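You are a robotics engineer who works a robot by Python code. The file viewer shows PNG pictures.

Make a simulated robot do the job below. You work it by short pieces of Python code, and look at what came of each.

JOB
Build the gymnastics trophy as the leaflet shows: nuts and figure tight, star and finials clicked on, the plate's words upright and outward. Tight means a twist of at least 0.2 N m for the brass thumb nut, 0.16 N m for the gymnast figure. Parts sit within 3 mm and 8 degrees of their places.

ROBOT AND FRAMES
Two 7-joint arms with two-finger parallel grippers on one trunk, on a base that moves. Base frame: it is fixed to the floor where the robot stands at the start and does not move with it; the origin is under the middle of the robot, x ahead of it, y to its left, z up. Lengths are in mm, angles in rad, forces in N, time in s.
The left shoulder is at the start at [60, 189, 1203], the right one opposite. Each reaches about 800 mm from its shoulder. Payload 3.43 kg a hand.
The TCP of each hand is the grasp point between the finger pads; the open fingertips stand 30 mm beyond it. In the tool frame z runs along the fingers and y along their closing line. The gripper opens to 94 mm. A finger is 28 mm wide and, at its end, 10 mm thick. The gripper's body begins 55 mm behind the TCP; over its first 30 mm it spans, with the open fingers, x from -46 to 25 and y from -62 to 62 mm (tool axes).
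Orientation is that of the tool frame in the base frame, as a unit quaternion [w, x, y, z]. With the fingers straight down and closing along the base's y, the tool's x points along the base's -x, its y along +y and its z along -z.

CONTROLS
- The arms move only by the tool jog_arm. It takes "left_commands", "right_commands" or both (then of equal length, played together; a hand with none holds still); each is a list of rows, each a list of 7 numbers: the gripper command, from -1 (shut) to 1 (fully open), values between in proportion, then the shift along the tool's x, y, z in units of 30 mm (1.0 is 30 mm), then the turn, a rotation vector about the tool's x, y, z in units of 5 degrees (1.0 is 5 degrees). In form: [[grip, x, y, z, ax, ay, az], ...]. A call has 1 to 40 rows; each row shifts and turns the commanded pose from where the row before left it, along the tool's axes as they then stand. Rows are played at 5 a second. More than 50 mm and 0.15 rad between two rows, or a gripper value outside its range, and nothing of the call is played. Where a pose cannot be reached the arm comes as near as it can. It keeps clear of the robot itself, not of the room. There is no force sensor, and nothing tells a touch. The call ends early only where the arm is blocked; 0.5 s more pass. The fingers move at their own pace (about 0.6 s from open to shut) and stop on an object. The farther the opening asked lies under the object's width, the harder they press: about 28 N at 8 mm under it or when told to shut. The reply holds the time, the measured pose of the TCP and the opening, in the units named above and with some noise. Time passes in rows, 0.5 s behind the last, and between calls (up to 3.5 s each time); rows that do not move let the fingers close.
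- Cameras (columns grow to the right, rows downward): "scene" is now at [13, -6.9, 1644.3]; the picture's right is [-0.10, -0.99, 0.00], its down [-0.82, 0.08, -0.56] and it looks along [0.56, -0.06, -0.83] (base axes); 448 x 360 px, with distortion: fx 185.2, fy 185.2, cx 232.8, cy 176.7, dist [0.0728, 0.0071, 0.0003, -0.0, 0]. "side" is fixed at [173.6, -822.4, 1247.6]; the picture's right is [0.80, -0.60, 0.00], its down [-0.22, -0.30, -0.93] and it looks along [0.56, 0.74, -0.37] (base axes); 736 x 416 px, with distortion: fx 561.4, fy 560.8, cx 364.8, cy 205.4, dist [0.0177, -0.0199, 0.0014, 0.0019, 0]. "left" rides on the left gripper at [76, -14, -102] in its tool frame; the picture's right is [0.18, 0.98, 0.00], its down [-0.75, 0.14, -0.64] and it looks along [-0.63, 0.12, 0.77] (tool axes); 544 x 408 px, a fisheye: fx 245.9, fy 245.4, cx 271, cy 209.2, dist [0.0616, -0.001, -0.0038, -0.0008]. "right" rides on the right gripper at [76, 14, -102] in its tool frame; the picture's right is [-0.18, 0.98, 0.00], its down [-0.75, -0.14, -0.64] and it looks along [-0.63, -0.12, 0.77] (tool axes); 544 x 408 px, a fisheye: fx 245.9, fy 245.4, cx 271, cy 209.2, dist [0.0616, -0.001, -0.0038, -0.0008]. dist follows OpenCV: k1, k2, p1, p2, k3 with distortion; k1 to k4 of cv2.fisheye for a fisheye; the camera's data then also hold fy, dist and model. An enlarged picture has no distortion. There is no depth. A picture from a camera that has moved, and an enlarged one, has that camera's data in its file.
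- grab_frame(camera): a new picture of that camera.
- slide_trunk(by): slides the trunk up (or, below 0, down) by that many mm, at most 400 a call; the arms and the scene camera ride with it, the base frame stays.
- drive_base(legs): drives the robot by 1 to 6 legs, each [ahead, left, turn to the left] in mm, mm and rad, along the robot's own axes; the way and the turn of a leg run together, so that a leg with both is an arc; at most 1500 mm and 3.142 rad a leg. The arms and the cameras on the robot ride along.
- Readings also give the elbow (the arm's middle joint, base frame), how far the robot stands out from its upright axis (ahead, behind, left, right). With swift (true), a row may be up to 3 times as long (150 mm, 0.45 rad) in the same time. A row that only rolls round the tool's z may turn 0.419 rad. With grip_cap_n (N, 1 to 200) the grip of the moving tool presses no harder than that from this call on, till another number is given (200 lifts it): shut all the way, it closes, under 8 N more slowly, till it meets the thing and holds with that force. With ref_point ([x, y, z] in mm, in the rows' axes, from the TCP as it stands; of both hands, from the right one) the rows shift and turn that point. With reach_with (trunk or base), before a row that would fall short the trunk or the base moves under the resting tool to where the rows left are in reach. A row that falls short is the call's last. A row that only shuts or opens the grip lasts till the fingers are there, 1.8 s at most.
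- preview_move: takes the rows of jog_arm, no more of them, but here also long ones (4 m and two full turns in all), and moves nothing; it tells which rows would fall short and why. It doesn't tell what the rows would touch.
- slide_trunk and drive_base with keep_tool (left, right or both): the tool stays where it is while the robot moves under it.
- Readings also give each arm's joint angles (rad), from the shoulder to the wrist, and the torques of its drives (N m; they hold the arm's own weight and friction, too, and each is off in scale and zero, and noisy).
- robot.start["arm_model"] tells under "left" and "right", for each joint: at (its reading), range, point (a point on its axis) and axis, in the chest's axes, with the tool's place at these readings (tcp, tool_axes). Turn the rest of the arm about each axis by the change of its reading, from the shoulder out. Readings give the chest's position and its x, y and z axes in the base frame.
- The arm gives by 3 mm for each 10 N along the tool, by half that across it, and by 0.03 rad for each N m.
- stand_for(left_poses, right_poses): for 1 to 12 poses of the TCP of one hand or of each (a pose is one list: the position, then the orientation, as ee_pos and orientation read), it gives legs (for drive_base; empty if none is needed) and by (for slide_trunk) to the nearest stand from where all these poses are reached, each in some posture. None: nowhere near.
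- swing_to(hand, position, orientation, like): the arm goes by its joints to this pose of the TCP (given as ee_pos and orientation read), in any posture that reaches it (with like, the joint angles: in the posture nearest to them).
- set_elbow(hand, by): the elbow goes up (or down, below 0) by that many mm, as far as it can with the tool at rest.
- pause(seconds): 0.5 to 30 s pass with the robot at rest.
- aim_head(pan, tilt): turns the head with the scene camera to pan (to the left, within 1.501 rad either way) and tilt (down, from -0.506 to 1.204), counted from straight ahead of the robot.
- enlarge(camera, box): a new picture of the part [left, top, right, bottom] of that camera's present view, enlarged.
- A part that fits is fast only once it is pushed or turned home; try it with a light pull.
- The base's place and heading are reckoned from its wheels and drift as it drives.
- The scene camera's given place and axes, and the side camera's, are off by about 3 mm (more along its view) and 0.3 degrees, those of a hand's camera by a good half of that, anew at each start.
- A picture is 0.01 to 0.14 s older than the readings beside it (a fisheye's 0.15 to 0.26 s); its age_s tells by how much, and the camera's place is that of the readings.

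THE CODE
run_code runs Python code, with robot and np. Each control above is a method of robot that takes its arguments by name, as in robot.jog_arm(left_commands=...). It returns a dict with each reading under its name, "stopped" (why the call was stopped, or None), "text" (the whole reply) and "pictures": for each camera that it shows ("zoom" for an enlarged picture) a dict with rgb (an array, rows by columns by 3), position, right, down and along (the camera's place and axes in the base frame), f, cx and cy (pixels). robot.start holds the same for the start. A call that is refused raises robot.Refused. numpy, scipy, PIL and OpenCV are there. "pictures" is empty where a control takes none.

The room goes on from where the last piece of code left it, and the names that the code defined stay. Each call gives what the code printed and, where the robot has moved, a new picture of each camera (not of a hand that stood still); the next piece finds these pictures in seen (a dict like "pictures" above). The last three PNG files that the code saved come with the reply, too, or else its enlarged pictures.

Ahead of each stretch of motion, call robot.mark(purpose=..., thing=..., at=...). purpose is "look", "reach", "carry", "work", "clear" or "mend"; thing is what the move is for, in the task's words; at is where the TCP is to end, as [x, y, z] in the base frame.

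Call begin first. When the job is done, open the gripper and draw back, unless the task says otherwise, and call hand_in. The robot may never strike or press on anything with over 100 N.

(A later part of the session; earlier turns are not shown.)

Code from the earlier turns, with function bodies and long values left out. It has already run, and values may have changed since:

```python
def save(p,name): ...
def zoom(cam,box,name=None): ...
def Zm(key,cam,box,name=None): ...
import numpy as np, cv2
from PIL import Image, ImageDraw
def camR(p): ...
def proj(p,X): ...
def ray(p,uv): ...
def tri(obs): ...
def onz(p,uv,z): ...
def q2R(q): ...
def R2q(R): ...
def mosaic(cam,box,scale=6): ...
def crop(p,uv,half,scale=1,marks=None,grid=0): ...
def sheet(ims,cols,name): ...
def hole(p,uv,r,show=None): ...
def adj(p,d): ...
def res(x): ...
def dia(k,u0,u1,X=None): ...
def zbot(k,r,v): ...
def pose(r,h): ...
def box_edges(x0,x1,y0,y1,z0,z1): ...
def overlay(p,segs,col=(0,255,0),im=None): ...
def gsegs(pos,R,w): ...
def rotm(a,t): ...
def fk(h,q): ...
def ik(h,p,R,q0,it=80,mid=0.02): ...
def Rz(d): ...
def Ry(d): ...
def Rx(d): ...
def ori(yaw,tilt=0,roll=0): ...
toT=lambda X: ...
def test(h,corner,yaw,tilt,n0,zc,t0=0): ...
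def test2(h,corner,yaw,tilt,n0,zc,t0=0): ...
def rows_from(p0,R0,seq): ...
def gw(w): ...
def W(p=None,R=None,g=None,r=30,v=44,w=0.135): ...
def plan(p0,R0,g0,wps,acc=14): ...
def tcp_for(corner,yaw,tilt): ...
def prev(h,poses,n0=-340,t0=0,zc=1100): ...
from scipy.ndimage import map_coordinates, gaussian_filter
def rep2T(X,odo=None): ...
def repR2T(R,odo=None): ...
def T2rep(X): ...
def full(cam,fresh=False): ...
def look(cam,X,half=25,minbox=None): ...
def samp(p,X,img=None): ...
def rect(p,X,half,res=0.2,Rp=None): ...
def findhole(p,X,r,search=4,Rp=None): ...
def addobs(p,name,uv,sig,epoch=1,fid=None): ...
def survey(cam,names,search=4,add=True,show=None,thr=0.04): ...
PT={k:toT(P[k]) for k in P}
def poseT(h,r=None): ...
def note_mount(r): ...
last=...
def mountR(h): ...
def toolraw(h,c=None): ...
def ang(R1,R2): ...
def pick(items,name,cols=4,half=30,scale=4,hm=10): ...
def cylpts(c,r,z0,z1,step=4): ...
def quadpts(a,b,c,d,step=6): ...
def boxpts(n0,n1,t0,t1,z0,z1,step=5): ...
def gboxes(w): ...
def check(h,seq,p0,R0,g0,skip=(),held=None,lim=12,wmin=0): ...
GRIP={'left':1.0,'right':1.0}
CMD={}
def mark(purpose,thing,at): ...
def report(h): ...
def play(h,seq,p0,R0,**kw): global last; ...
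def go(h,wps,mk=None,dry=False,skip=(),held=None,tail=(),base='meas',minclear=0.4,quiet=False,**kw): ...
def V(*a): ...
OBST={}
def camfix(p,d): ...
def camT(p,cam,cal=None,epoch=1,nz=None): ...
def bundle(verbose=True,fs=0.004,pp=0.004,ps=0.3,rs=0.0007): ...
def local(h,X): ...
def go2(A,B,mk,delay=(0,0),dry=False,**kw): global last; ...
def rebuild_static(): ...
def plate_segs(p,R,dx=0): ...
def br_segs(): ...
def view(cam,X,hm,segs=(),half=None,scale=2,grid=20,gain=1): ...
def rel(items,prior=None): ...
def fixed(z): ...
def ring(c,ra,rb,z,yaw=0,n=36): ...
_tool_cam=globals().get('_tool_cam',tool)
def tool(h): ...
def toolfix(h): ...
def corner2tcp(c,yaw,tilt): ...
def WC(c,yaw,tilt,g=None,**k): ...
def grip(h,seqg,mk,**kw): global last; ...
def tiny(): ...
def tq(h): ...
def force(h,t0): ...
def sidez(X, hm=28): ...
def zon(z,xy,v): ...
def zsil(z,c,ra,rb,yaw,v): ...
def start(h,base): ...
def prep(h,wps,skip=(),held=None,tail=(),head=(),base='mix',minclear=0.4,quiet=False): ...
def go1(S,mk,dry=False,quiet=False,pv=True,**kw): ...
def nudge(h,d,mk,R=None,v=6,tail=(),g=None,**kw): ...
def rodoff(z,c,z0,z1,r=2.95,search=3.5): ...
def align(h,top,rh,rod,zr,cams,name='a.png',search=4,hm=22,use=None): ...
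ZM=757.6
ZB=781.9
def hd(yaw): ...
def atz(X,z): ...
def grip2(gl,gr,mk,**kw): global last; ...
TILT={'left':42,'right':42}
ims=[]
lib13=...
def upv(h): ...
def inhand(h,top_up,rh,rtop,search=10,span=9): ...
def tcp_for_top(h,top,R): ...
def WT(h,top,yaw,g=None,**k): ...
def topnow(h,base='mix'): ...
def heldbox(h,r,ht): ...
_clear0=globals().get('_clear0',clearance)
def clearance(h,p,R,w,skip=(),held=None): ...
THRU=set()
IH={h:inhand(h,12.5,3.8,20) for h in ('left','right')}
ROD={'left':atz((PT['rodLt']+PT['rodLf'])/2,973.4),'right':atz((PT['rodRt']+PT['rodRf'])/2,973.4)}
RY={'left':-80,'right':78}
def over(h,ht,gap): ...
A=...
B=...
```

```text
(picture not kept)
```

```python
go2(A,B,('carry','gold rings'),delay=(0,4))
ZR={'left':(940,960),'right':(940,960),'side':(935,962),'scene':(870,925)}
print('L'); dL_=align('left',topnow('left'),3.8,ROD['left'],ZR,['left','scene'],'a.png')
print('R'); dR_=align('right',topnow('right'),3.8,ROD['right'],ZR,['right','scene','side'],'b.png')
```

```text
16 rows, hands apart 130 every row is in reach
left at [  -0.62   73.66 1010.09] w 50.3 err [ 0.24  0.5  -1.41] ang [-0.25 -0.02 -0.04] q [ 0.08 -0.11  0.89  1.99  1.26  0.78 -2.59] chest 1154.0 t 47.9 
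right at [  -2.39  -75.45 1009.92] w 50.5 err [-0.1   0.61 -1.82] ang [0.01 0.2  0.14] q [ 0.08 -0.29  1.1   1.87  1.21  0.79 -2.47] chest 1154.0 t 47.9 
L
  left: hole 0.89/0.61 at [-0.9  7.1] rod 1.00/4.10 u [0.96 0.27] side error 0.22 
  scene: hole 0.86/0.77 at [-0.9   1.58] rod -0.06/1.38 u [-0.2   0.98] side error 1.94 
  offset [-0.3   1.92] sd [0.14 0.3 ] predicted [0.1  0.17]
R
  right: hole 0.84/0.58 at [ 0.3 -0.5] rod -1.32/4.39 u [-0.95  0.3 ] side error 1.03 
  scene: hole 0.98/0.90 at [-1.46 -0.9 ] rod -0.10/1.38 u [0.17 0.99] side error -0.81 
  side: hole 0.69/0.47 at [-2.98 -2.34] rod 0.00/5.35 u [-0.67  0.74] side error 0.51 
  offset [-1.26 -0.5 ] sd [0.15 0.21] predicted [-0.08  0.25]
at 48 s; pictures: scene, right, left, side, a.png, b.png
```

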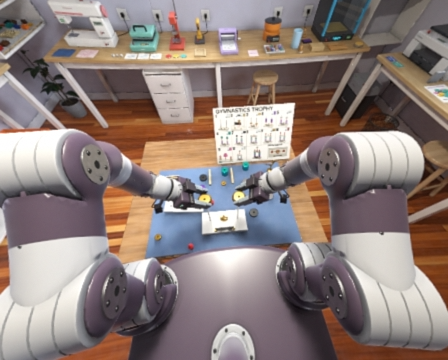

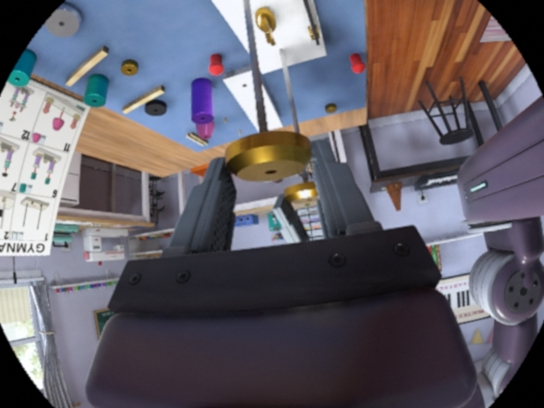

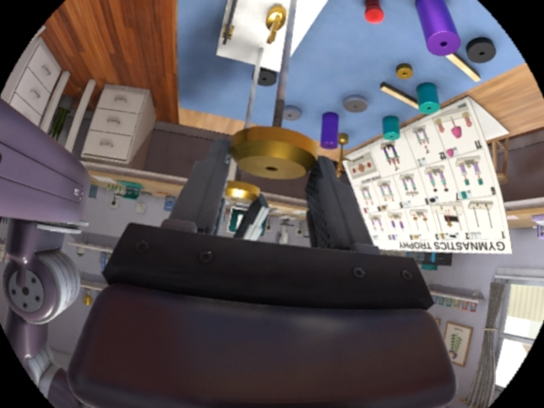

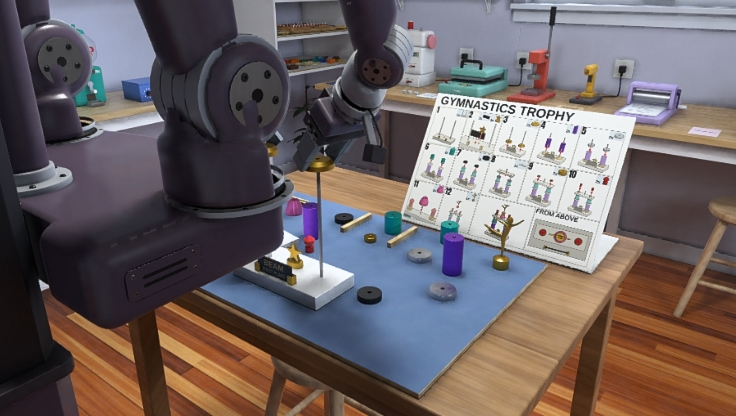

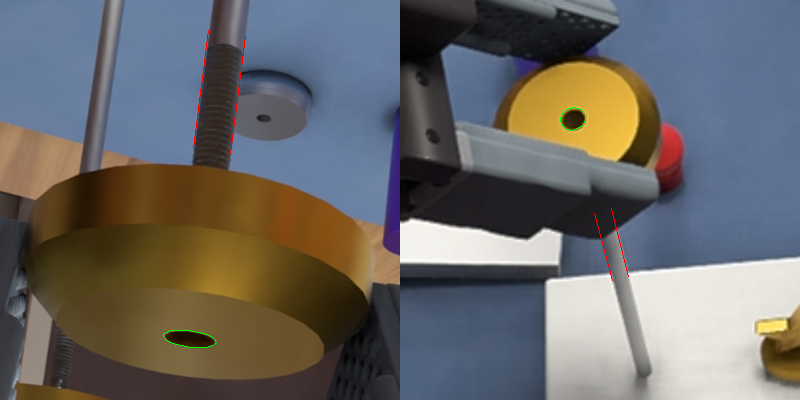

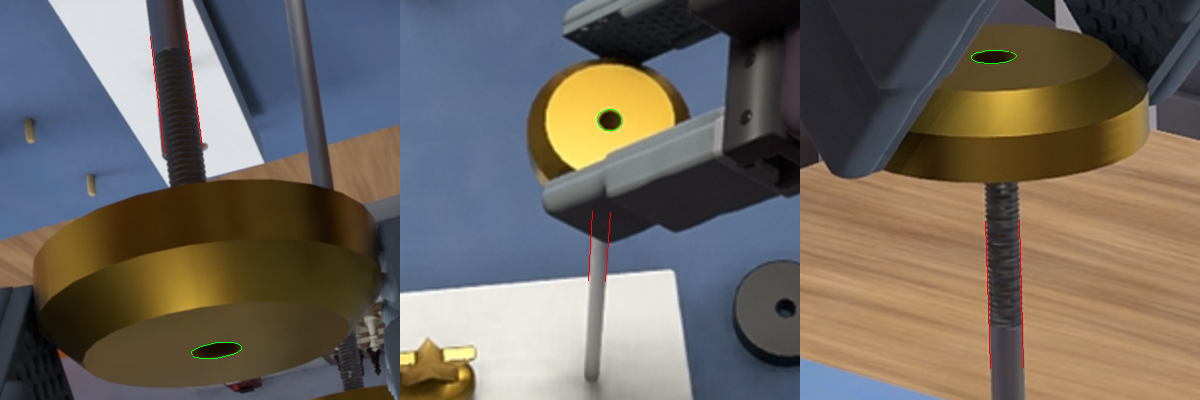

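```python
def nudge2(dl,dr,mk,v=6,**kw):
    global last
    S={h:prep(h,[W(CMD[h][0]+np.array(d,float),v=v)],base='cmd',minclear=-99,quiet=True) for h,d in (('left',dl),('right',dr))}
    n=max(len(s['seq']) for s in S.values()); p={h:tool(h)[0] for h in S}
    mark(mk[0],mk[1],S['left']['seq'][-1][0])
    last=robot.jog_arm(**{h+'_commands':rows_from(s['p0'],s['R0'],s['seq']+[s['seq'][-1]]*(n-len(s['seq']))) for h,s in S.items()},**kw)
    for h,s in S.items(): CMD[h]=s['seq'][-1][:2]; print(h,'moved',tool(h)[0]-p[h],'w',last[h+'_width'],last['stopped'] or '')
ZR['scene']=(850,900)
T0={h:tq(h) for h in ('left','right')}
nudge2((-dL_[0],-dL_[1],-2.5),(-dR_[0],-dR_[1],-2.5),('carry','gold rings'))
print('L'); dL_=align('left',topnow('left','meas'),3.8,ROD['left'],ZR,['left','scene'],None)
print('R'); dR_=align('right',topnow('right','meas'),3.8,ROD['right'],ZR,['right','scene','side'],None); tiny()
print(topnow('left','meas'),topnow('right','meas'),[force(h,T0[h]) for h in T0])
```

```text
left moved [-0.24 -1.57 -2.45] w 50.3 
right moved [ 1.93  1.1  -2.42] w 50.5 
L
  left: hole 1.00/0.69 at [0.14 0.14] rod -0.30/3.93 u [0.96 0.28] side error 0.16 
  scene: hole 0.86/0.78 at [-0.26  0.86] rod 0.00/1.82 u [-0.2   0.98] side error -0.25 
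  offset [ 0.23 -0.21] sd [0.15 0.3 ] predicted [ 0.01 -1.17]
R
  right: hole 0.80/0.48 at [-0.26  1.02] rod 0.20/3.76 u [-0.96  0.3 ] side error -0.79 
  scene: hole 0.90/0.85 at [-0.98 -1.54] rod -0.14/1.85 u [0.17 0.99] side error 0.43 
  side: hole 0.66/0.41 at [-0.9  -1.46] rod 0.00/5.53 u [-0.67  0.74] side error -0.37 
  offset [0.92 0.31] sd [0.15 0.21] predicted [1.73 1.71]
[  0.99  61.34 989.6 ] [  2.69 -59.8  989.14] [array([-0.82,  1.08,  0.64]), array([-1.5 , -0.93,  2.08])]
at 49 s; pictures: scene, side, z.png
```

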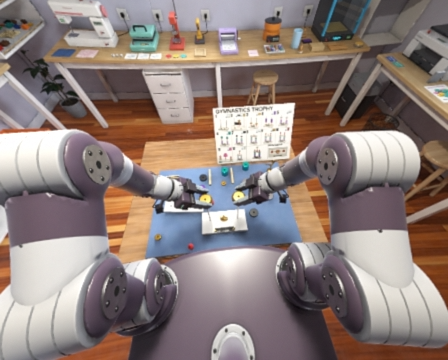

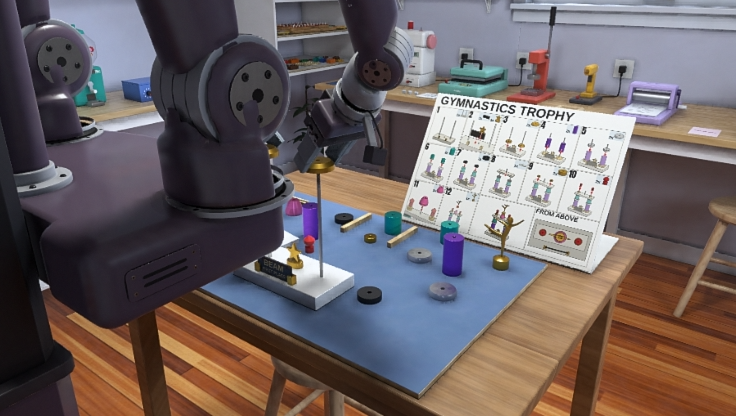

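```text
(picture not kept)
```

```python
nudge2((-0.1,0.1,-8),(-0.55,-0.2,-8),('carry','gold rings'),v=4)
print(topnow('left','meas'),topnow('right','meas'),[force(h,T0[h]) for h in T0])
for h in ('left','right'): inhand(h,13.5,3.8,20)
ims=[]
for h in ('left','right'):
    p,R=_tool_cam(h); ims.append(view(h,p+R@V(10,0,26),40,[],half=200,scale=1,gain=1.2,grid=0)[0])
sheet(ims,2,'a.png')
```

```text
left moved [ 0.6  -0.65 -8.87] w 50.3 
right moved [-0.45 -0.24 -8.56] w 50.5 
[  1.58  60.7  980.72] [  2.25 -60.04 980.59] [array([-1.67,  1.  ,  2.52]), array([-0.88,  0.36,  1.04])]
left hole from corner (ahead, side, up) [ 1.57  0.13 13.53] scores 0.85 0.58 1.75
right hole from corner (ahead, side, up) [ 5.51 -0.16 13.32] scores 0.79 0.57 1.58
at 50 s; pictures: scene, right, left, side, a.png
```

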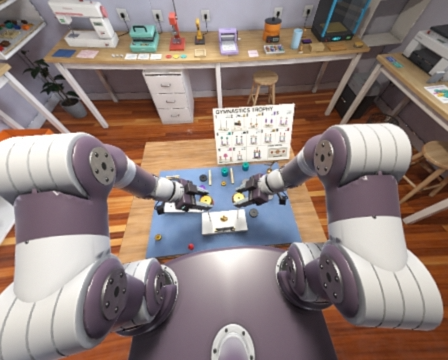

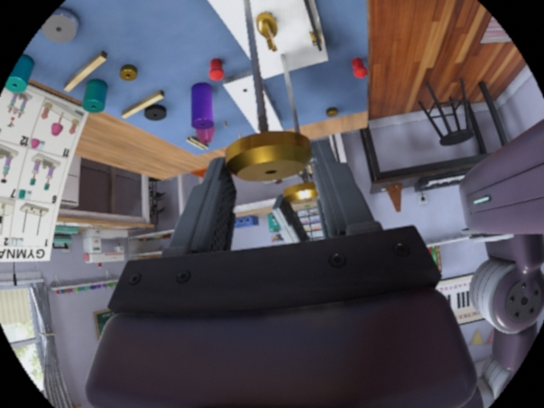

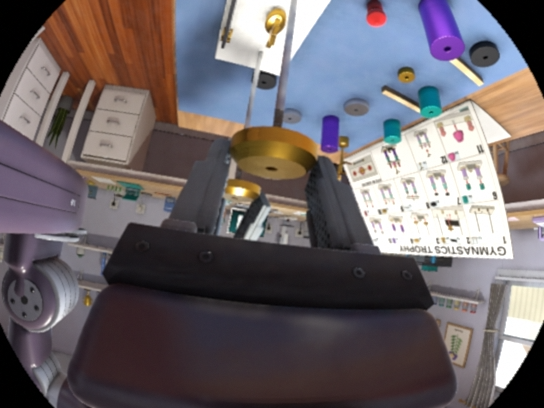

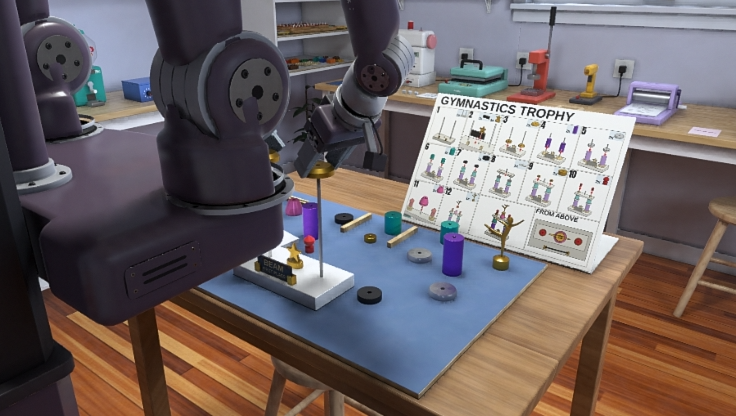

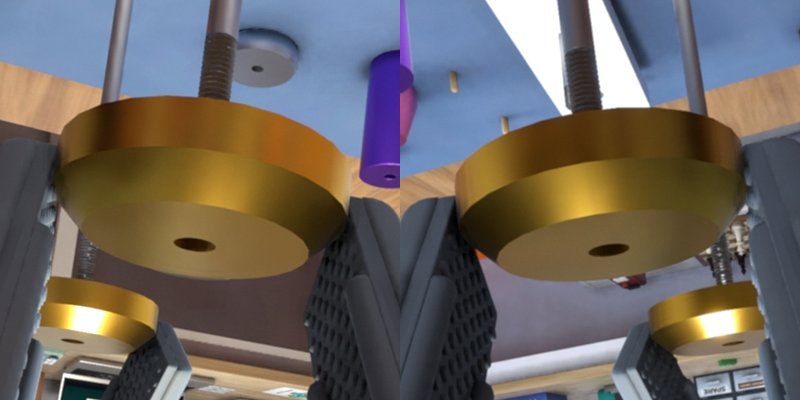

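```python
THRU={'rodL','rodR','base'}
def slide(hs,ztop,mk,v=16,lim=0.4,ht=14,r=26,dry=False):
    S=[]
    for h in hs:
        dz=ztop-topnow(h)[2]
        S.append(prep(h,[W(CMD[h][0]+V(0,0,dz+10),v=v,r=4),W(CMD[h][0]+V(0,0,dz),v=6)] if dz<-15 else [W(CMD[h][0]+V(0,0,dz),v=6)],base='cmd',held=heldbox(h,r,ht),minclear=lim))
    if len(S)==2: go2(S[0],S[1],mk,dry=dry)
    else: go1(S[0],mk,dry=dry)
slide(('left','right'),ZB+14+0.5,('carry','gold rings'),lim=-2)
print(topnow('left','meas'),topnow('right','meas'))
ims=[]
for h in ('left','right'):
    p,R=_tool_cam(h); ims.append(view(h,p+R@V(10,0,26),45,[],half=240,scale=1,gain=1.0,grid=0)[0])
sheet(ims,2,'a.png')
```

```text
left 14 rows; near: {'rodL': (9.9, 'back', 7), 'base': (1.9, 'finger', 13), 'brackets': (9.5, 'finger', 12)}
right 14 rows; near: {'base': (2.1, 'finger', 13), 'brackets': (10.3, 'finger', 13)}
14 rows, hands apart 127 every row is in reach
left at [ -0.17  71.98 815.29] w 50.1 err [ 0.49  0.64 -0.08] ang [-0.41 -0.03 -0.06] q [ 0.07  0.3   1.47  1.29  1.59  0.74 -3.03] chest 1148.3 t 52.9 
right at [ -0.58 -73.9  815.35] w 50.2 err [ 1.    1.86 -0.31] ang [ 0.2  -0.    0.02] q [ 0.08  0.27  1.5   1.29  1.62  0.73 -3.03] chest 1148.3 t 52.9 
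[  1.66  61.19 797.27] [  2.67 -59.28 797.06]
at 53 s; pictures: scene, right, left, side, a.png
```

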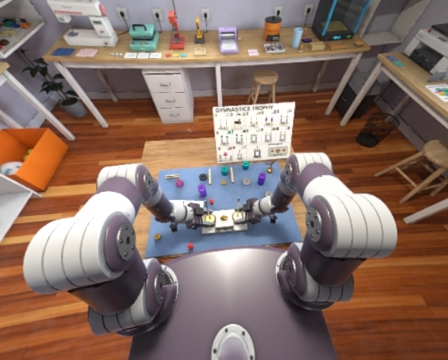

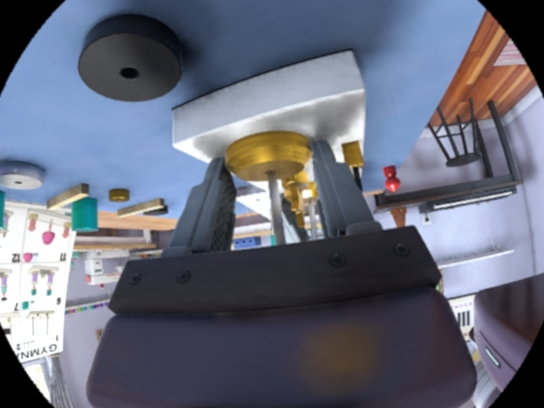

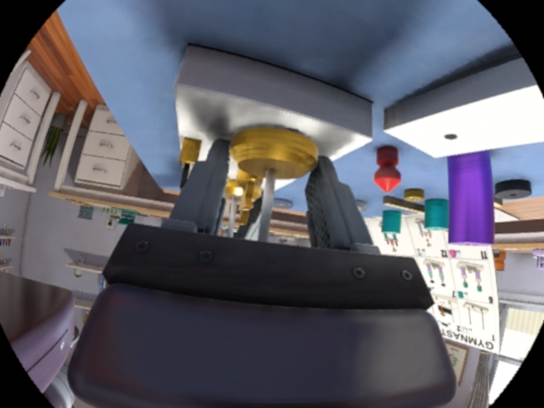

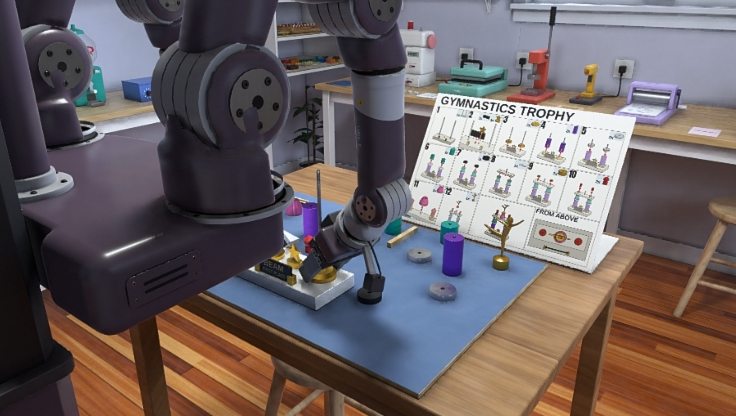

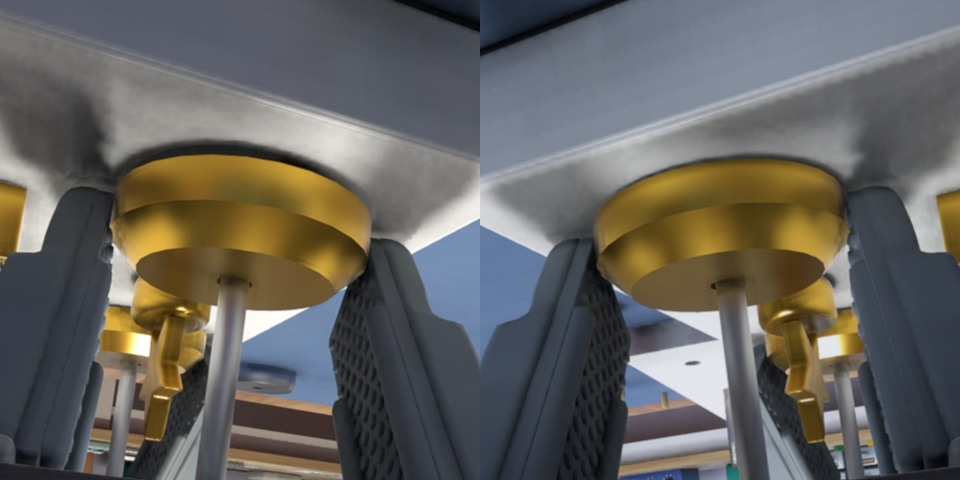

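```python
def cornerof(h,base='mix'):
    p,R=start(h,base); return p+R@V(14,0,30)
def stack(k,h,r,z0,z1): OBST[k]=cylpts(ROD[h],r,z0,z1)
stack('goldL','left',26,ZB,ZB+14); stack('goldR','right',26,ZB,ZB+14)
def topick(h,k,yaw,top_up,wrel,wopen,via=None,back=(42,22),skip=(),ahead=0.5):
    c=cornerof(h); g=atz(PT[k],PT[k][2]-top_up)-ahead*hd(yaw); zt=ori(yaw,42)[:,2]
    wps=[WC(c-back[0]*hd(RY[h])+V(0,0,back[1]),RY[h],42,r=22,v=30)]+[WC(v_,y_,42,gw(wopen),r=50) for v_,y_ in (via or [])]+[WC(g-zt*45+V(0,0,12),yaw,42,gw(wopen),r=22),WC(g+V(0,0,6)-4*hd(yaw),yaw,42,r=4,v=26),WC(g,yaw,42,v=10)]
    return prep(h,wps,head=[gw(wrel)],skip=skip)
A=topick('left','purple1',-75,28,61,56); B=topick('right','purple2',68,28,61,56)
go2(A,B,('reach','purple columns'))
def seehole(h,k,rh):
    z=look(h,PT[k],14); Xh,uv,s,s15=findhole(z,PT[k],rh,9); p,R=_tool_cam(h); u=R[:,1]; print(h,k,'side',round(u@(Xh-p),2),'ahead',round((Xh-p-R@V(14,0,30))@np.cross(u,V(0,0,1)),2),round(s,2),round(s15,2))
seehole('left','purple1',4); seehole('right','purple2',4); tiny()
```

```text
left 12 rows; near: {'purple1': (10.0, 'finger', 9), 'base': (5.9, 'finger', 0), 'brackets': (5.5, 'finger', 0), 'plate': (9.4, 'finger', 0), 'goldL': (4.4, 'finger', 0)}
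right 14 rows; near: {'purple2': (10.0, 'finger', 11), 'base': (5.8, 'finger', 0), 'brackets': (7.2, 'finger', 0), 'plate': (10.6, 'finger', 0), 'goldR': (3.9, 'finger', 0)}
14 rows, hands apart 127 every row is in reach
left at [146.57 105.   830.18] w 56.0 err [-0.68 -1.57 -0.61] ang [-0.2   0.1   0.11] q [ 0.13  0.64  1.09  0.99  1.25  0.78 -2.53] chest 1147.5 t 56.5 
right at [ 187.19 -218.35  829.63] w 55.8 err [-0.54 -0.59 -1.02] ang [-0.09  0.03  0.18] q [ 0.36  0.83  0.89  0.88  1.06  0.87 -2.4 ] chest 1147.5 t 56.5 
left purple1 side 1.61 ahead 9.45 0.33 0.08
right purple2 side 0.28 ahead 3.52 0.38 0.03
at 56 s; pictures: scene, right, left, side, z.png
```

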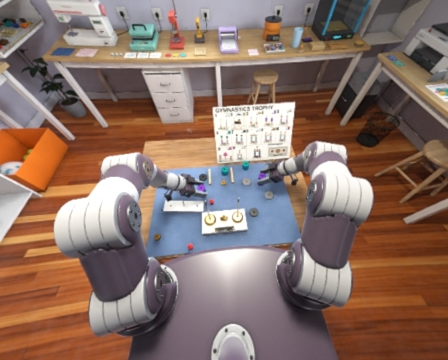

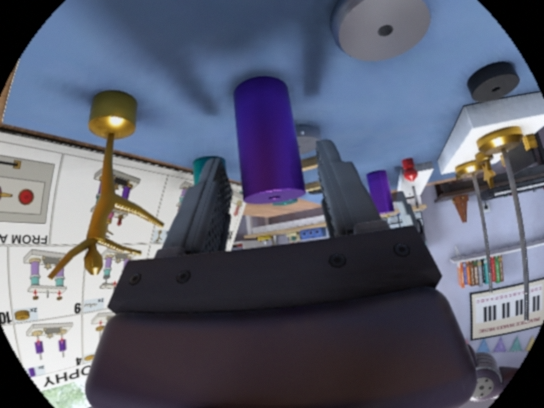

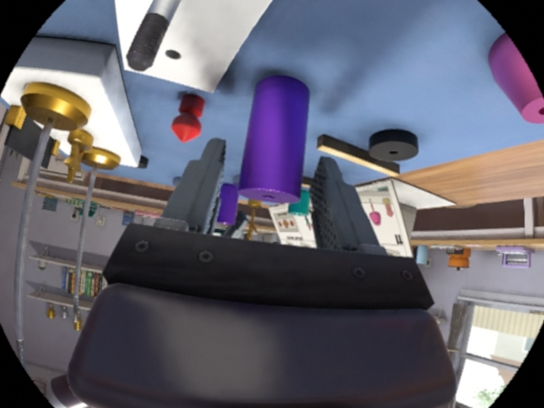

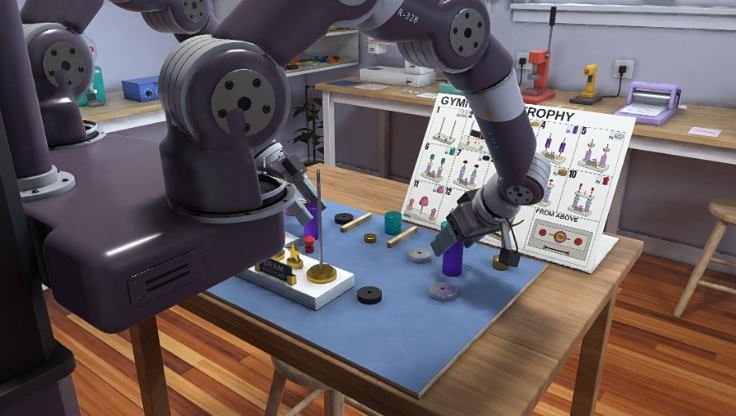

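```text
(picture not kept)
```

```python
grip2([gw(40),-1],[gw(40),-1],('reach','purple columns'))
IH={h:inhand(h,28.7,4,18,search=10) for h in ('left','right')}
del OBST['purple1'],OBST['purple2']; THRU=set()
def carry(h,ht,r,yaw0,mid,gap=5,extra=()):
    t=topnow(h); zc=973.4+ht+26
    wps=[WT(h,t+V(0,0,30),yaw0,r=20,v=30)]+list(extra)+[WT(h,atz(mid,zc),RY[h],r=45),WT(h,over(h,ht,22),RY[h],r=12),WT(h,over(h,ht,gap),RY[h],v=10)]
    return prep(h,wps,held=heldbox(h,r,ht))
for h in IH:
    if abs((IH[h]-V(14,0,30))@upv(h)-28.7)>2: raise RuntimeError('odd in-hand fit')
A=carry('left',70,18,-75,V(75,80,0)); B=carry('right',70,18,68,V(70,-110,0))
go2(A,B,('carry','purple columns'))
print('L'); dL_=align('left',topnow('left'),4,ROD['left'],ZR,['left','scene'],'a.png')
print('R'); dR_=align('right',topnow('right'),4,ROD['right'],ZR,['right','scene','side'],'b.png')
```

```text
w 34.4 34.6 
left hole from corner (ahead, side, up) [ 3.    0.38 29.62] scores 0.34 0.09 1.19
right hole from corner (ahead, side, up) [ 0.73 -0.06 29.73] scores 0.35 0.1 1.22
left 13 rows; near: {'rodL': (3.9, 'held', 12)}
right 14 rows; near: {'rodR': (3.9, 'held', 13)}
14 rows, hands apart 127 every row is in reach
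left at [  -0.84   73.48 1049.16] w 34.4 err [ 0.76 -1.43 -1.28] ang [0.09 0.11 0.04] q [ 0.08 -0.11  0.67  2.1   1.17  0.81 -2.46] chest 1153.5 t 60.5 
right at [  -1.29  -69.8  1049.17] w 34.6 err [-0.03  1.87 -1.16] ang [-0.08 -0.02 -0.  ] q [ 0.06 -0.32  0.95  1.96  1.13  0.82 -2.34] chest 1153.5 t 60.5 
L
  left: hole 0.53/-0.19 at [-1.86  5.18] rod 0.10/2.70 u [0.96 0.28] side error -0.33 UNUSED
  scene: hole 1.20/1.10 at [-0.34  2.54] rod -0.10/1.84 u [-0.21  0.98] side error 2.03 
  offset [-0.24  2.03] sd [97.87 20.52] predicted [ 0.31 -0.57]
R
  right: hole 0.45/-0.19 at [-1.38 -1.3 ] rod -0.36/3.16 u [-0.95  0.31] side error 1.52 UNUSED
  scene: hole 1.13/1.05 at [-1.22  0.78] rod -0.20/1.86 u [0.17 0.99] side error 1.49 
  side: hole 0.06/0.00 at [2.86 8.86] rod 0.00/5.13 u [-0.67  0.74] side error 5.15 UNUSED
  offset [0.12 1.5 ] sd [98.53 17.09] predicted [-0.01  0.75]
at 61 s; pictures: scene, right, left, side, a.png, b.png
```

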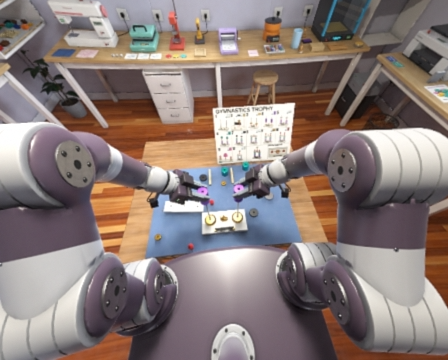

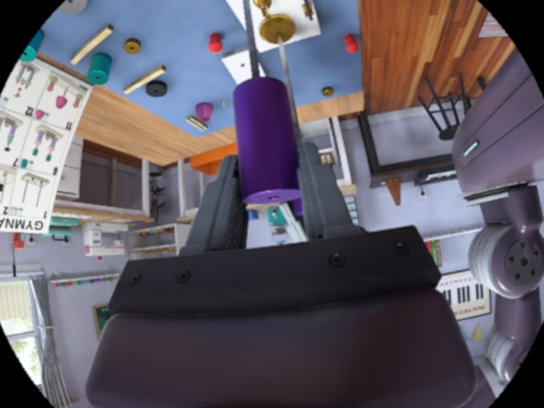

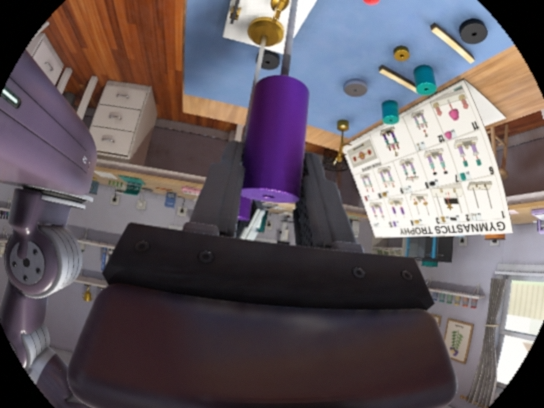

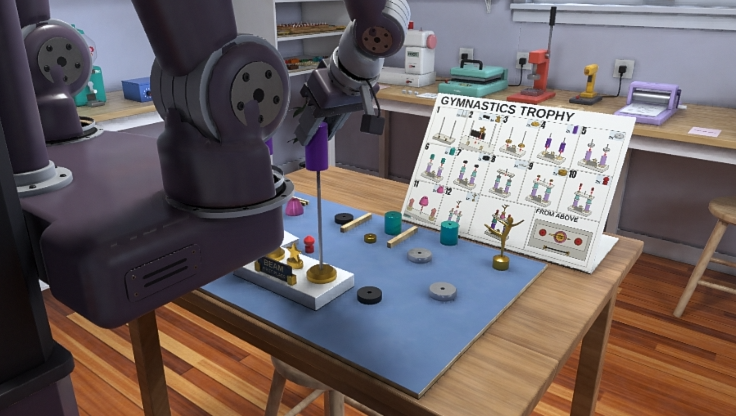

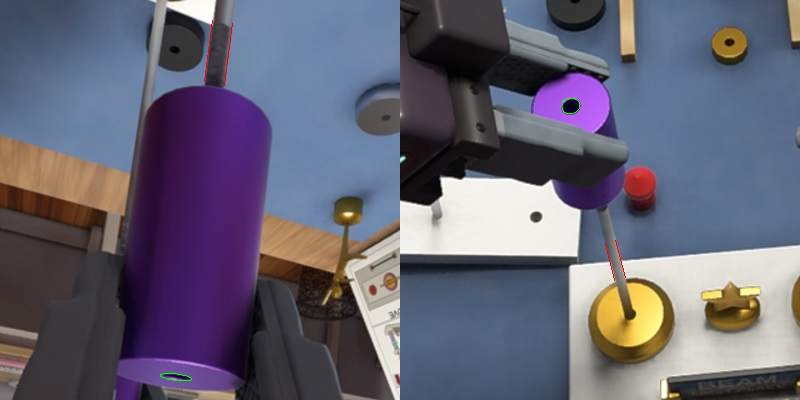

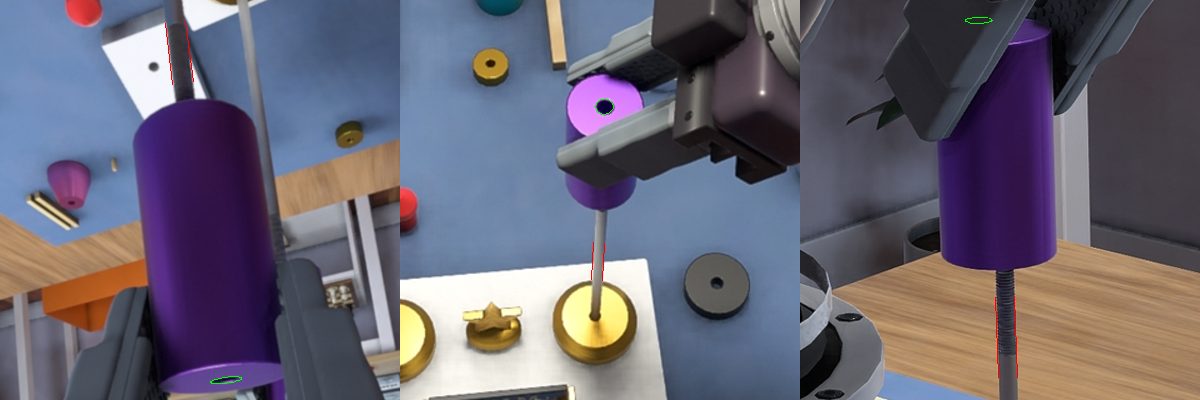

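```python
lib14=r'''
def align(h,top,rh,rod,zr,cams,name='a.png',search=4,hm=22,sil=None,px=330):
    """offset of the held part from the rod's axis; sil = {camera: (radius, from, to below the top)} uses the outline instead of the top hole"""
    A=np.eye(3)*1e-4; A[2,2]=1; b=A@top; ims=[]; sil=sil or {}; txt=''
    for cam in cams:
        zr_=zr[cam]; z2=look(cam,V(rod[0],rod[1],np.mean(zr_)),max(14,(zr_[1]-zr_[0])/2+4))
        if z2 is None: continue
        o,u,sr=rodoff(z2,rod,*zr_); d=top-z2['position']
        if cam in sil:
            r_,a_,b_=sil[cam]; z=look(cam,top-V(0,0,(a_+b_)/2),r_+10); r2=r_/np.sqrt(1-(r_/np.linalg.norm(d[:2]))**2)
            oh,uh,s=rodoff(z,top,top[2]-a_,top[2]-b_,r2,search); Xh=top+oh*uh; e=u@(Xh-rod)-o; ok=s>1.3 and sr>1.15; s15=s
            segs=[[Xh+sg*r2*uh-V(0,0,a_),Xh+sg*r2*uh-V(0,0,b_)] for sg in (-1,1)]
        else:
            z=look(cam,top,14); el=-d[2]/np.linalg.norm(d)
            Xh,uv,s,s15=findhole(z,top,rh,search if el>0.45 else search*2.2); oo,dd=ray(z,uv); e=u@(oo+dd*np.linalg.norm(d)-rod)-o
            ok=s15>0.03 and s15>0.2*s and sr>1.15; segs=[[a for a,_ in ring(Xh,rh,rh,Xh[2])]]
        txt+=f' | {cam} {e:.2f} ({s15:.2f},{sr:.1f}){"" if ok else " UNUSED"}'
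        if ok:
            sg=max(0.12,0.5*np.linalg.norm(d)/z['f']); A+=np.outer(u,u)/sg**2; b+=u*(e+u@rod)/sg**2
        if name:
            c=V(rod[0],rod[1],0)+o*u; mid=V(top[0],top[1],(top[2]+zr_[0])/2+2); hm_=max(hm,(top[2]-zr_[0])/2+6)
            zz=look(cam,mid,hm_); half=int(hm_*zz['f']/np.linalg.norm(mid-zz['position']))
            S=px/(2*half); im=crop(zz,proj(zz,mid)[0],half,S); dr=ImageDraw.Draw(im); o0=np.round(proj(zz,mid)[0]-half); T=lambda X:[tuple(t) for t in (proj(zz,X)-o0+0.5)*S-0.5]
            for sg in segs: dr.line(T(sg),fill=(0,255,0))
            for sgn in (-1,1): dr.line(T([c+sgn*2.95*u+V(0,0,zr_[0]),c+sgn*2.95*u+V(0,0,zr_[1])]),fill=(255,0,0))
            ims.append(im)
    X=np.linalg.solve(A,b); sd=np.sqrt(np.diag(np.linalg.inv(A))); d=X[:2]-np.array(rod[:2]); print(h,'offset',d,'sd',sd[:2],'z',round(top[2],1),txt)
    if name: sheet(ims,len(ims),name)
    if sd[:2].max()>1: raise RuntimeError('offset not determined')
    return d
'''
open('lib14.py','w').write(lib14); exec(lib14)
SIL={'left':(17.95,68,52),'right':(17.95,68,52),'side':(17.95,68,52)}
def both(rh,sil=None,pic=True,search=4):
    a=align('left',topnow('left'),rh,ROD['left'],ZR,['left','scene'],'a.png' if pic else None,sil=sil,search=search)
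    b=align('right',topnow('right'),rh,ROD['right'],ZR,['right','scene','side'],'b.png' if pic else None,sil=sil,search=search)
    if not pic: tiny()
    return a,b
dL_,dR_=both(4,SIL)
```

```text
left offset [-0.63  1.95] sd [0.14 0.28] z 1047.9  | left -0.06 (4.34,2.7) | scene 2.03 (1.10,1.9)
right offset [-0.65  1.63] sd [0.32 0.25] z 1047.9  | right 3.86 (1.21,3.1) UNUSED | scene 1.49 (1.06,1.9) | side 1.64 (3.24,5.1)
at 61 s; pictures: a.png, b.png
```

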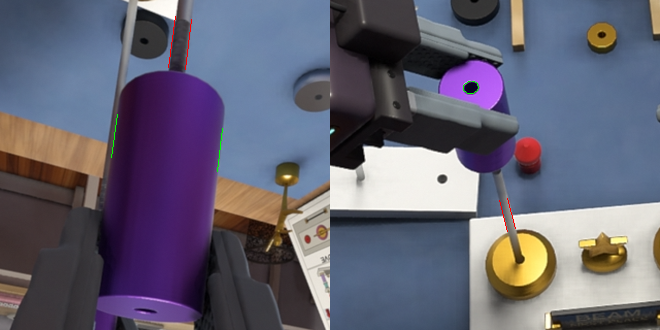

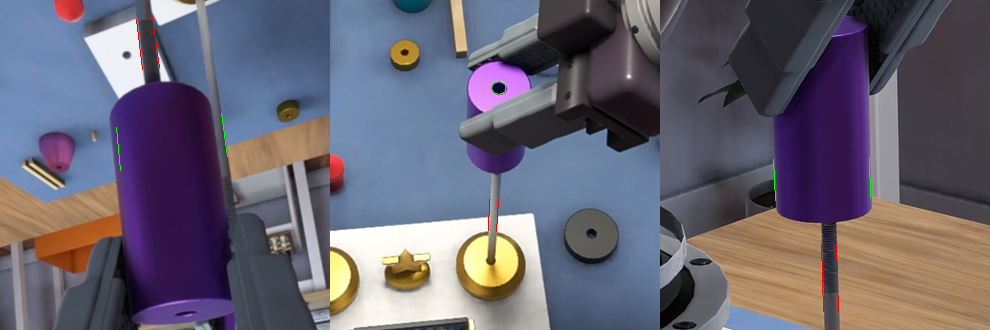

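```python
lib15=r'''
def rodoff(z,c,z0,z1,r=2.95,search=3.5):
    from scipy.ndimage import gaussian_filter1d
    d=np.array(c[:2])-z['position'][:2]; d/=np.linalg.norm(d); u=V(-d[1],d[0],0)
    s=np.arange(-search-r-2,search+r+2,0.05); hs=np.linspace(z0,z1,40)
    X=V(c[0],c[1],0)+s[None,:,None]*u+hs[:,None,None]*V(0,0,1); I=np.log(samp(z,X)+15)
    res=np.linalg.norm(V(c[0],c[1],(z0+z1)/2)-z['position'])/z['f']
    G=np.linalg.norm(gaussian_filter1d(gaussian_filter1d(I,max(2,res*0.6/0.05),axis=1,order=1),1.5,axis=0),axis=2); G=np.sqrt(G).mean(0)
    os_=np.arange(-search,search,0.02); best=(-1,)
    for r_ in r*np.linspace(0.965,1.035,15):
        sc=np.array([np.interp(os_-r_,s,G),np.interp(os_+r_,s,G)]); k=np.argmax(sc.prod(0))
        if sc[:,k].prod()>best[0]: best=(sc[:,k].prod(),os_[k],sc[:,k].min())
    return best[1],u,float(best[2]/np.median(G))
def thread2(dl,dr,rh,ht,mk,sil=None,tol=1.15):
    """correct over the tips, measure again, start both parts on their rods"""
    T0={h:tq(h) for h in ('left','right')}
    for it in range(3):
        gl,gr=[topnow(h)[2]-ht-973.4 for h in ('left','right')]; k=0.85
        nudge2((-k*dl[0],-k*dl[1],min(0,2.3-gl)),(-k*dr[0],-k*dr[1],min(0,2.3-gr)),mk)
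        dl,dr=both(rh,sil,pic=False)
        if max(np.linalg.norm(dl),np.linalg.norm(dr))<tol: break
    else: raise RuntimeError('not centred')
    nudge2((-.6*dl[0],-.6*dl[1],-7.5),(-.6*dr[0],-.6*dr[1],-7.5),mk,v=4)
    F_=[force(h,T0[h]) for h in T0]; print('forces',F_,'z',topnow('left','meas')[2],topnow('right','meas')[2])
    return max(np.linalg.norm(f) for f in F_)
'''
open('lib15.py','w').write(lib15); exec(lib15)
f=thread2(dL_,dR_,4,70,('carry','purple columns'),SIL)
```

```text
left moved [ 1.64 -1.2  -1.96] w 34.4 
right moved [ 0.56 -2.05 -1.5 ] w 34.6 
left offset [-0.12  0.1 ] sd [0.14 0.28] z 1045.8  | left -0.08 (4.70,3.2) | scene 0.12 (1.09,3.0)
right offset [0.03 0.42] sd [0.15 0.2 ] z 1046.0  | right 0.17 (4.49,3.6) | scene 0.66 (1.07,2.9) | side 0.20 (3.15,8.7)
left moved [-1.36  0.28 -6.84] w 34.4 
right moved [ 0.08  0.77 -8.57] w 34.6 
forces [array([-2.52,  2.88,  4.77]), array([ 1.01,  0.61, -1.9 ])] z 1038.3049135092085 1037.154947902283
at 62 s; pictures: scene, right, left, side, z.png
```

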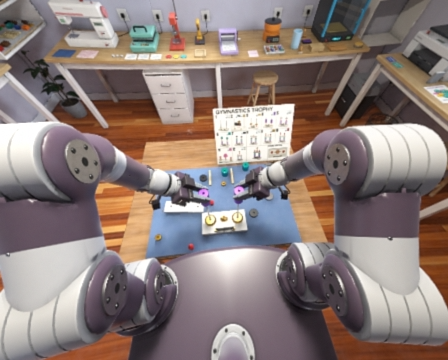

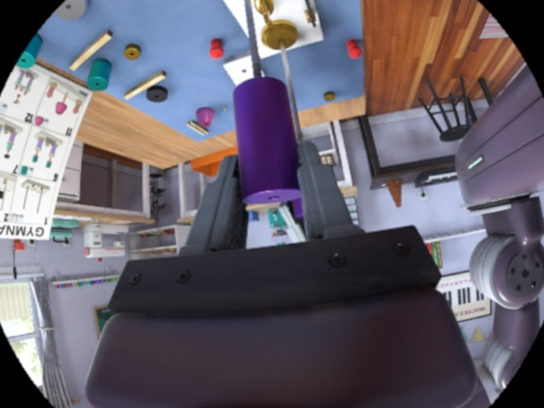

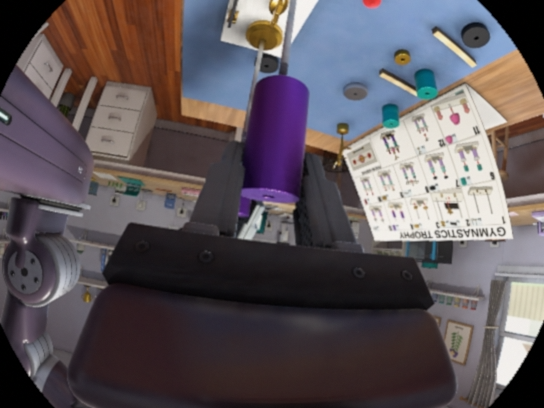

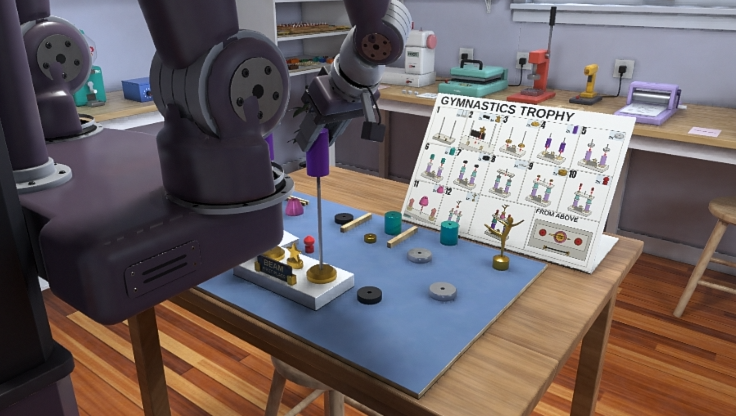

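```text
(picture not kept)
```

```python
THRU={'rodL','rodR','goldL','goldR'}
slide(('left','right'),ZB+84-0.2,('carry','purple columns'),ht=70,r=18,v=18)
print(topnow('left','meas'),topnow('right','meas'))
ims=[view(h,atz(ROD[h],ZB+16),30,[],half=170,scale=1,grid=0)[0] for h in ('left','right')]; sheet(ims,2,'a.png')
```

```text
left 12 rows; near: {'rodL': (11.8, 'back', 10)}
right 12 rows; near: {}
12 rows, hands apart 127 every row is in reach
left at [ -0.67  72.44 868.28] w 34.4 err [ 0.33 -0.76  0.37] ang [-0.19  0.02 -0.03] q [ 0.07  0.22  1.23  1.62  1.59  0.73 -3.03] chest 1146.9 t 64.7 
right at [ -1.26 -71.86 869.39] w 34.6 err [-0.54  1.44  1.15] ang [-0.01 -0.16 -0.1 ] q [ 0.07  0.17  1.29  1.6   1.62  0.72 -3.02] chest 1146.9 t 64.7 
[  1.9   60.02 866.28] [  0.99 -61.71 867.46]
at 65 s; pictures: scene, right, left, side, a.png
```

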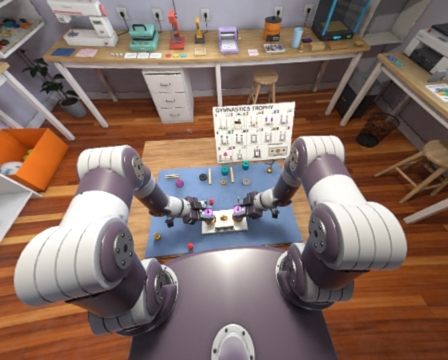

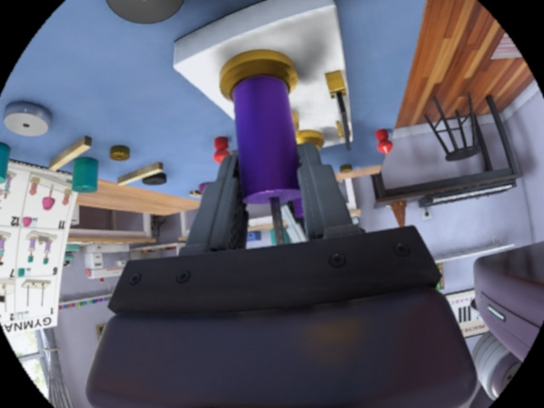

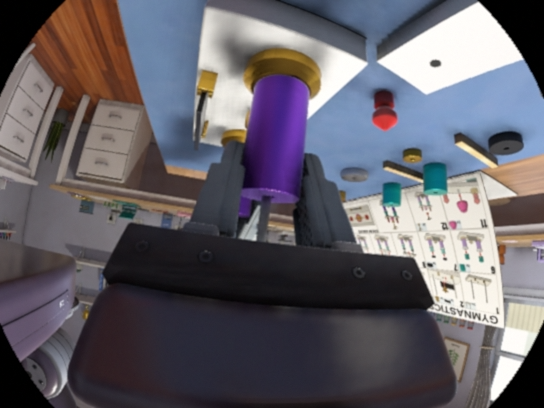

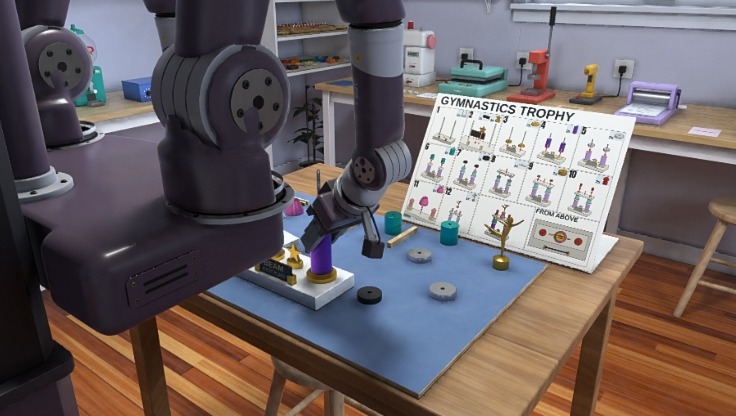

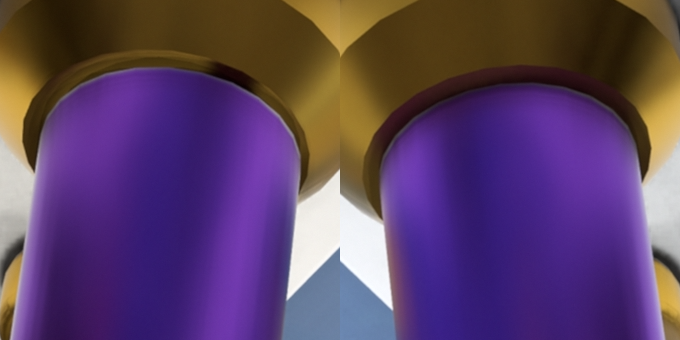

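```python
stack('purpleL','left',18,ZB+14,ZB+84); stack('purpleR','right',18,ZB+14,ZB+84); THRU=set()
A=topick('left','silver1',-86,PT['silver1'][2]-ZM-1.3,52,64,via=[(V(130,70,880),-84),(V(200,-40,850),-86)],back=(48,14))
B=topick('right','silver2',72,PT['silver2'][2]-ZM-1.3,52,64,via=[(V(50,-240,850),74)],back=(48,14))
go2(A,B,('reach','silver rings'))
seehole('left','silver1',4); seehole('right','silver2',4)
ims=[view(h,PT[k],40,[ring(PT[k],4,4,PT[k][2])],half=220,scale=1,gain=1.2,grid=0)[0] for h,k in (('left','silver1'),('right','silver2'))]; sheet(ims,2,'a.png')
```

```text
left 17 rows; near: {'silver1': (8.0, 'finger', 15), 'rodL': (8.4, 'finger', 4), 'purpleL': (4.2, 'finger', 4), 'mat': (1.3, 'finger', 15)}
right 13 rows; near: {'silver2': (8.0, 'finger', 11), 'purpleR': (7.5, 'finger', 0), 'mat': (1.3, 'finger', 11)}
17 rows, hands apart 126 every row is in reach
left at [ 201.08 -122.34  790.19] w 63.5 err [ 0.06  0.31 -0.37] ang [ 0.23  0.   -0.09] q [-0.36  1.23  0.59  0.61  1.15  0.73 -2.05] chest 1147.0 t 68.8 
right at [ 107.75 -246.12  791.11] w 63.6 err [-0.01 -1.5   0.55] ang [-0.07  0.01  0.02] q [ 0.5   0.85  0.9   1.08  1.08  0.84 -2.72] chest 1147.0 t 68.8 
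left silver1 side 0.24 ahead 5.71 0.57 0.16
right silver2 side 0.23 ahead 7.09 0.65 0.19
at 69 s; pictures: scene, right, left, side, a.png
```

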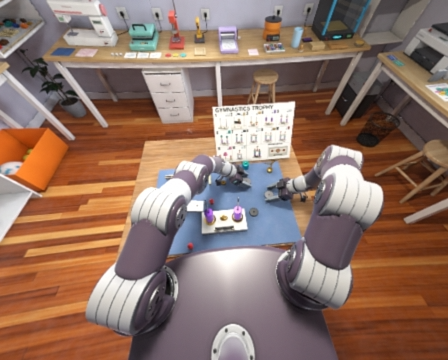

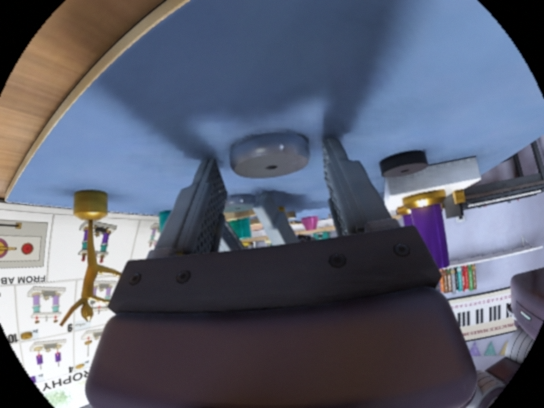

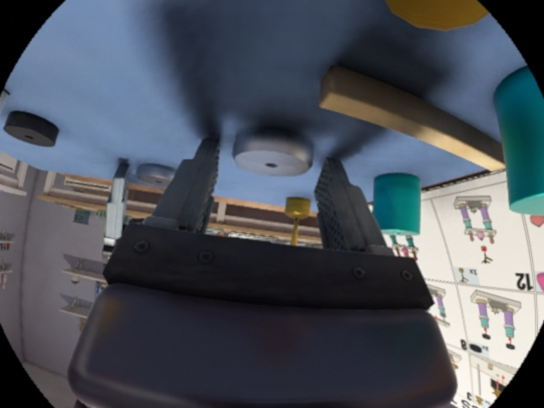

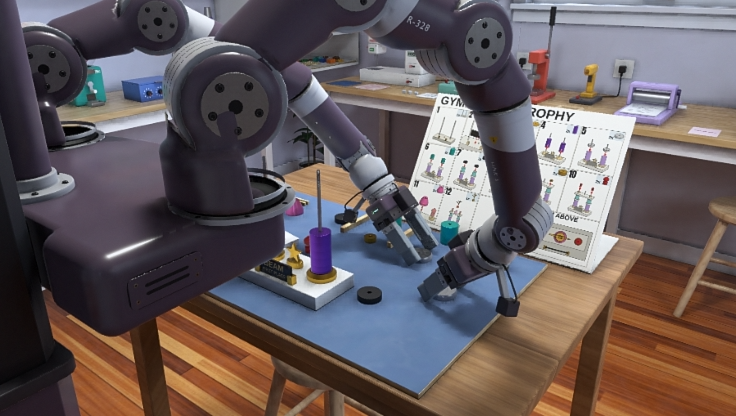

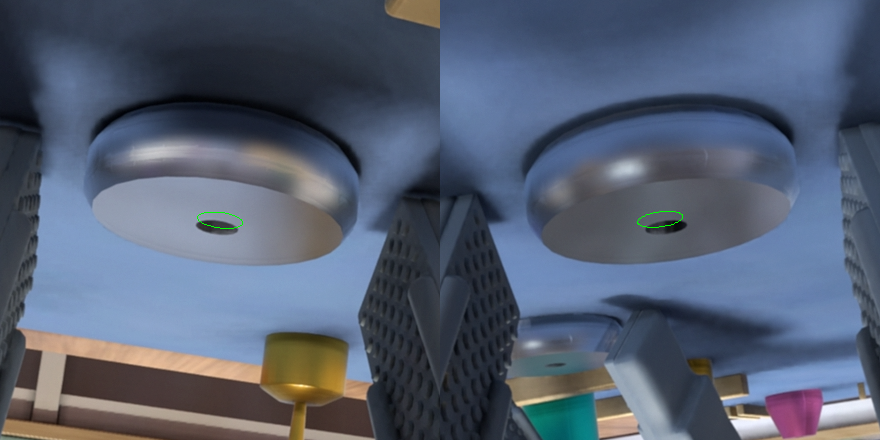

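```python
def locof(h,X): u=upv(h); a=np.cross(V(0,1,0),u); D=X-V(14,0,30); return V(D@a,D[1],D@u)
pre={h:locof(h,inhand(h,11.5,4,22)) for h in ('left','right')}
if max(abs(pre[h][0]) for h in pre)>2.5:
    nudge2(hd(-86)*(pre['left'][0]-0.5),hd(72)*(pre['right'][0]-0.5),('reach','silver rings'))
grip2([gw(52),-1],[gw(52),-1],('reach','silver rings'))
IH={h:inhand(h,11.5,4,22) for h in ('left','right')}
ims=[view(h,PT[k],40,[],half=220,scale=1,gain=1.2,grid=0)[0] for h,k in (('left','silver1'),('right','silver2'))]; sheet(ims,2,'a.png')
```

```text
left hole from corner (ahead, side, up) [ 1.81 -0.13 11.34] scores 0.53 0.27 2.22
right hole from corner (ahead, side, up) [ 4.74  0.24 10.72] scores 0.55 0.2 1.57
left moved [ 0.74 -1.86  0.58] w 63.3 
right moved [ 0.44  4.74 -0.26] w 63.8 
w 46.0 46.2 
left hole from corner (ahead, side, up) [-1.26 -0.06 12.14] scores 0.55 0.33 1.57
right hole from corner (ahead, side, up) [-1.44 -0.3  11.63] scores 0.62 0.23 1.77
at 71 s; pictures: scene, right, left, side, a.png
```

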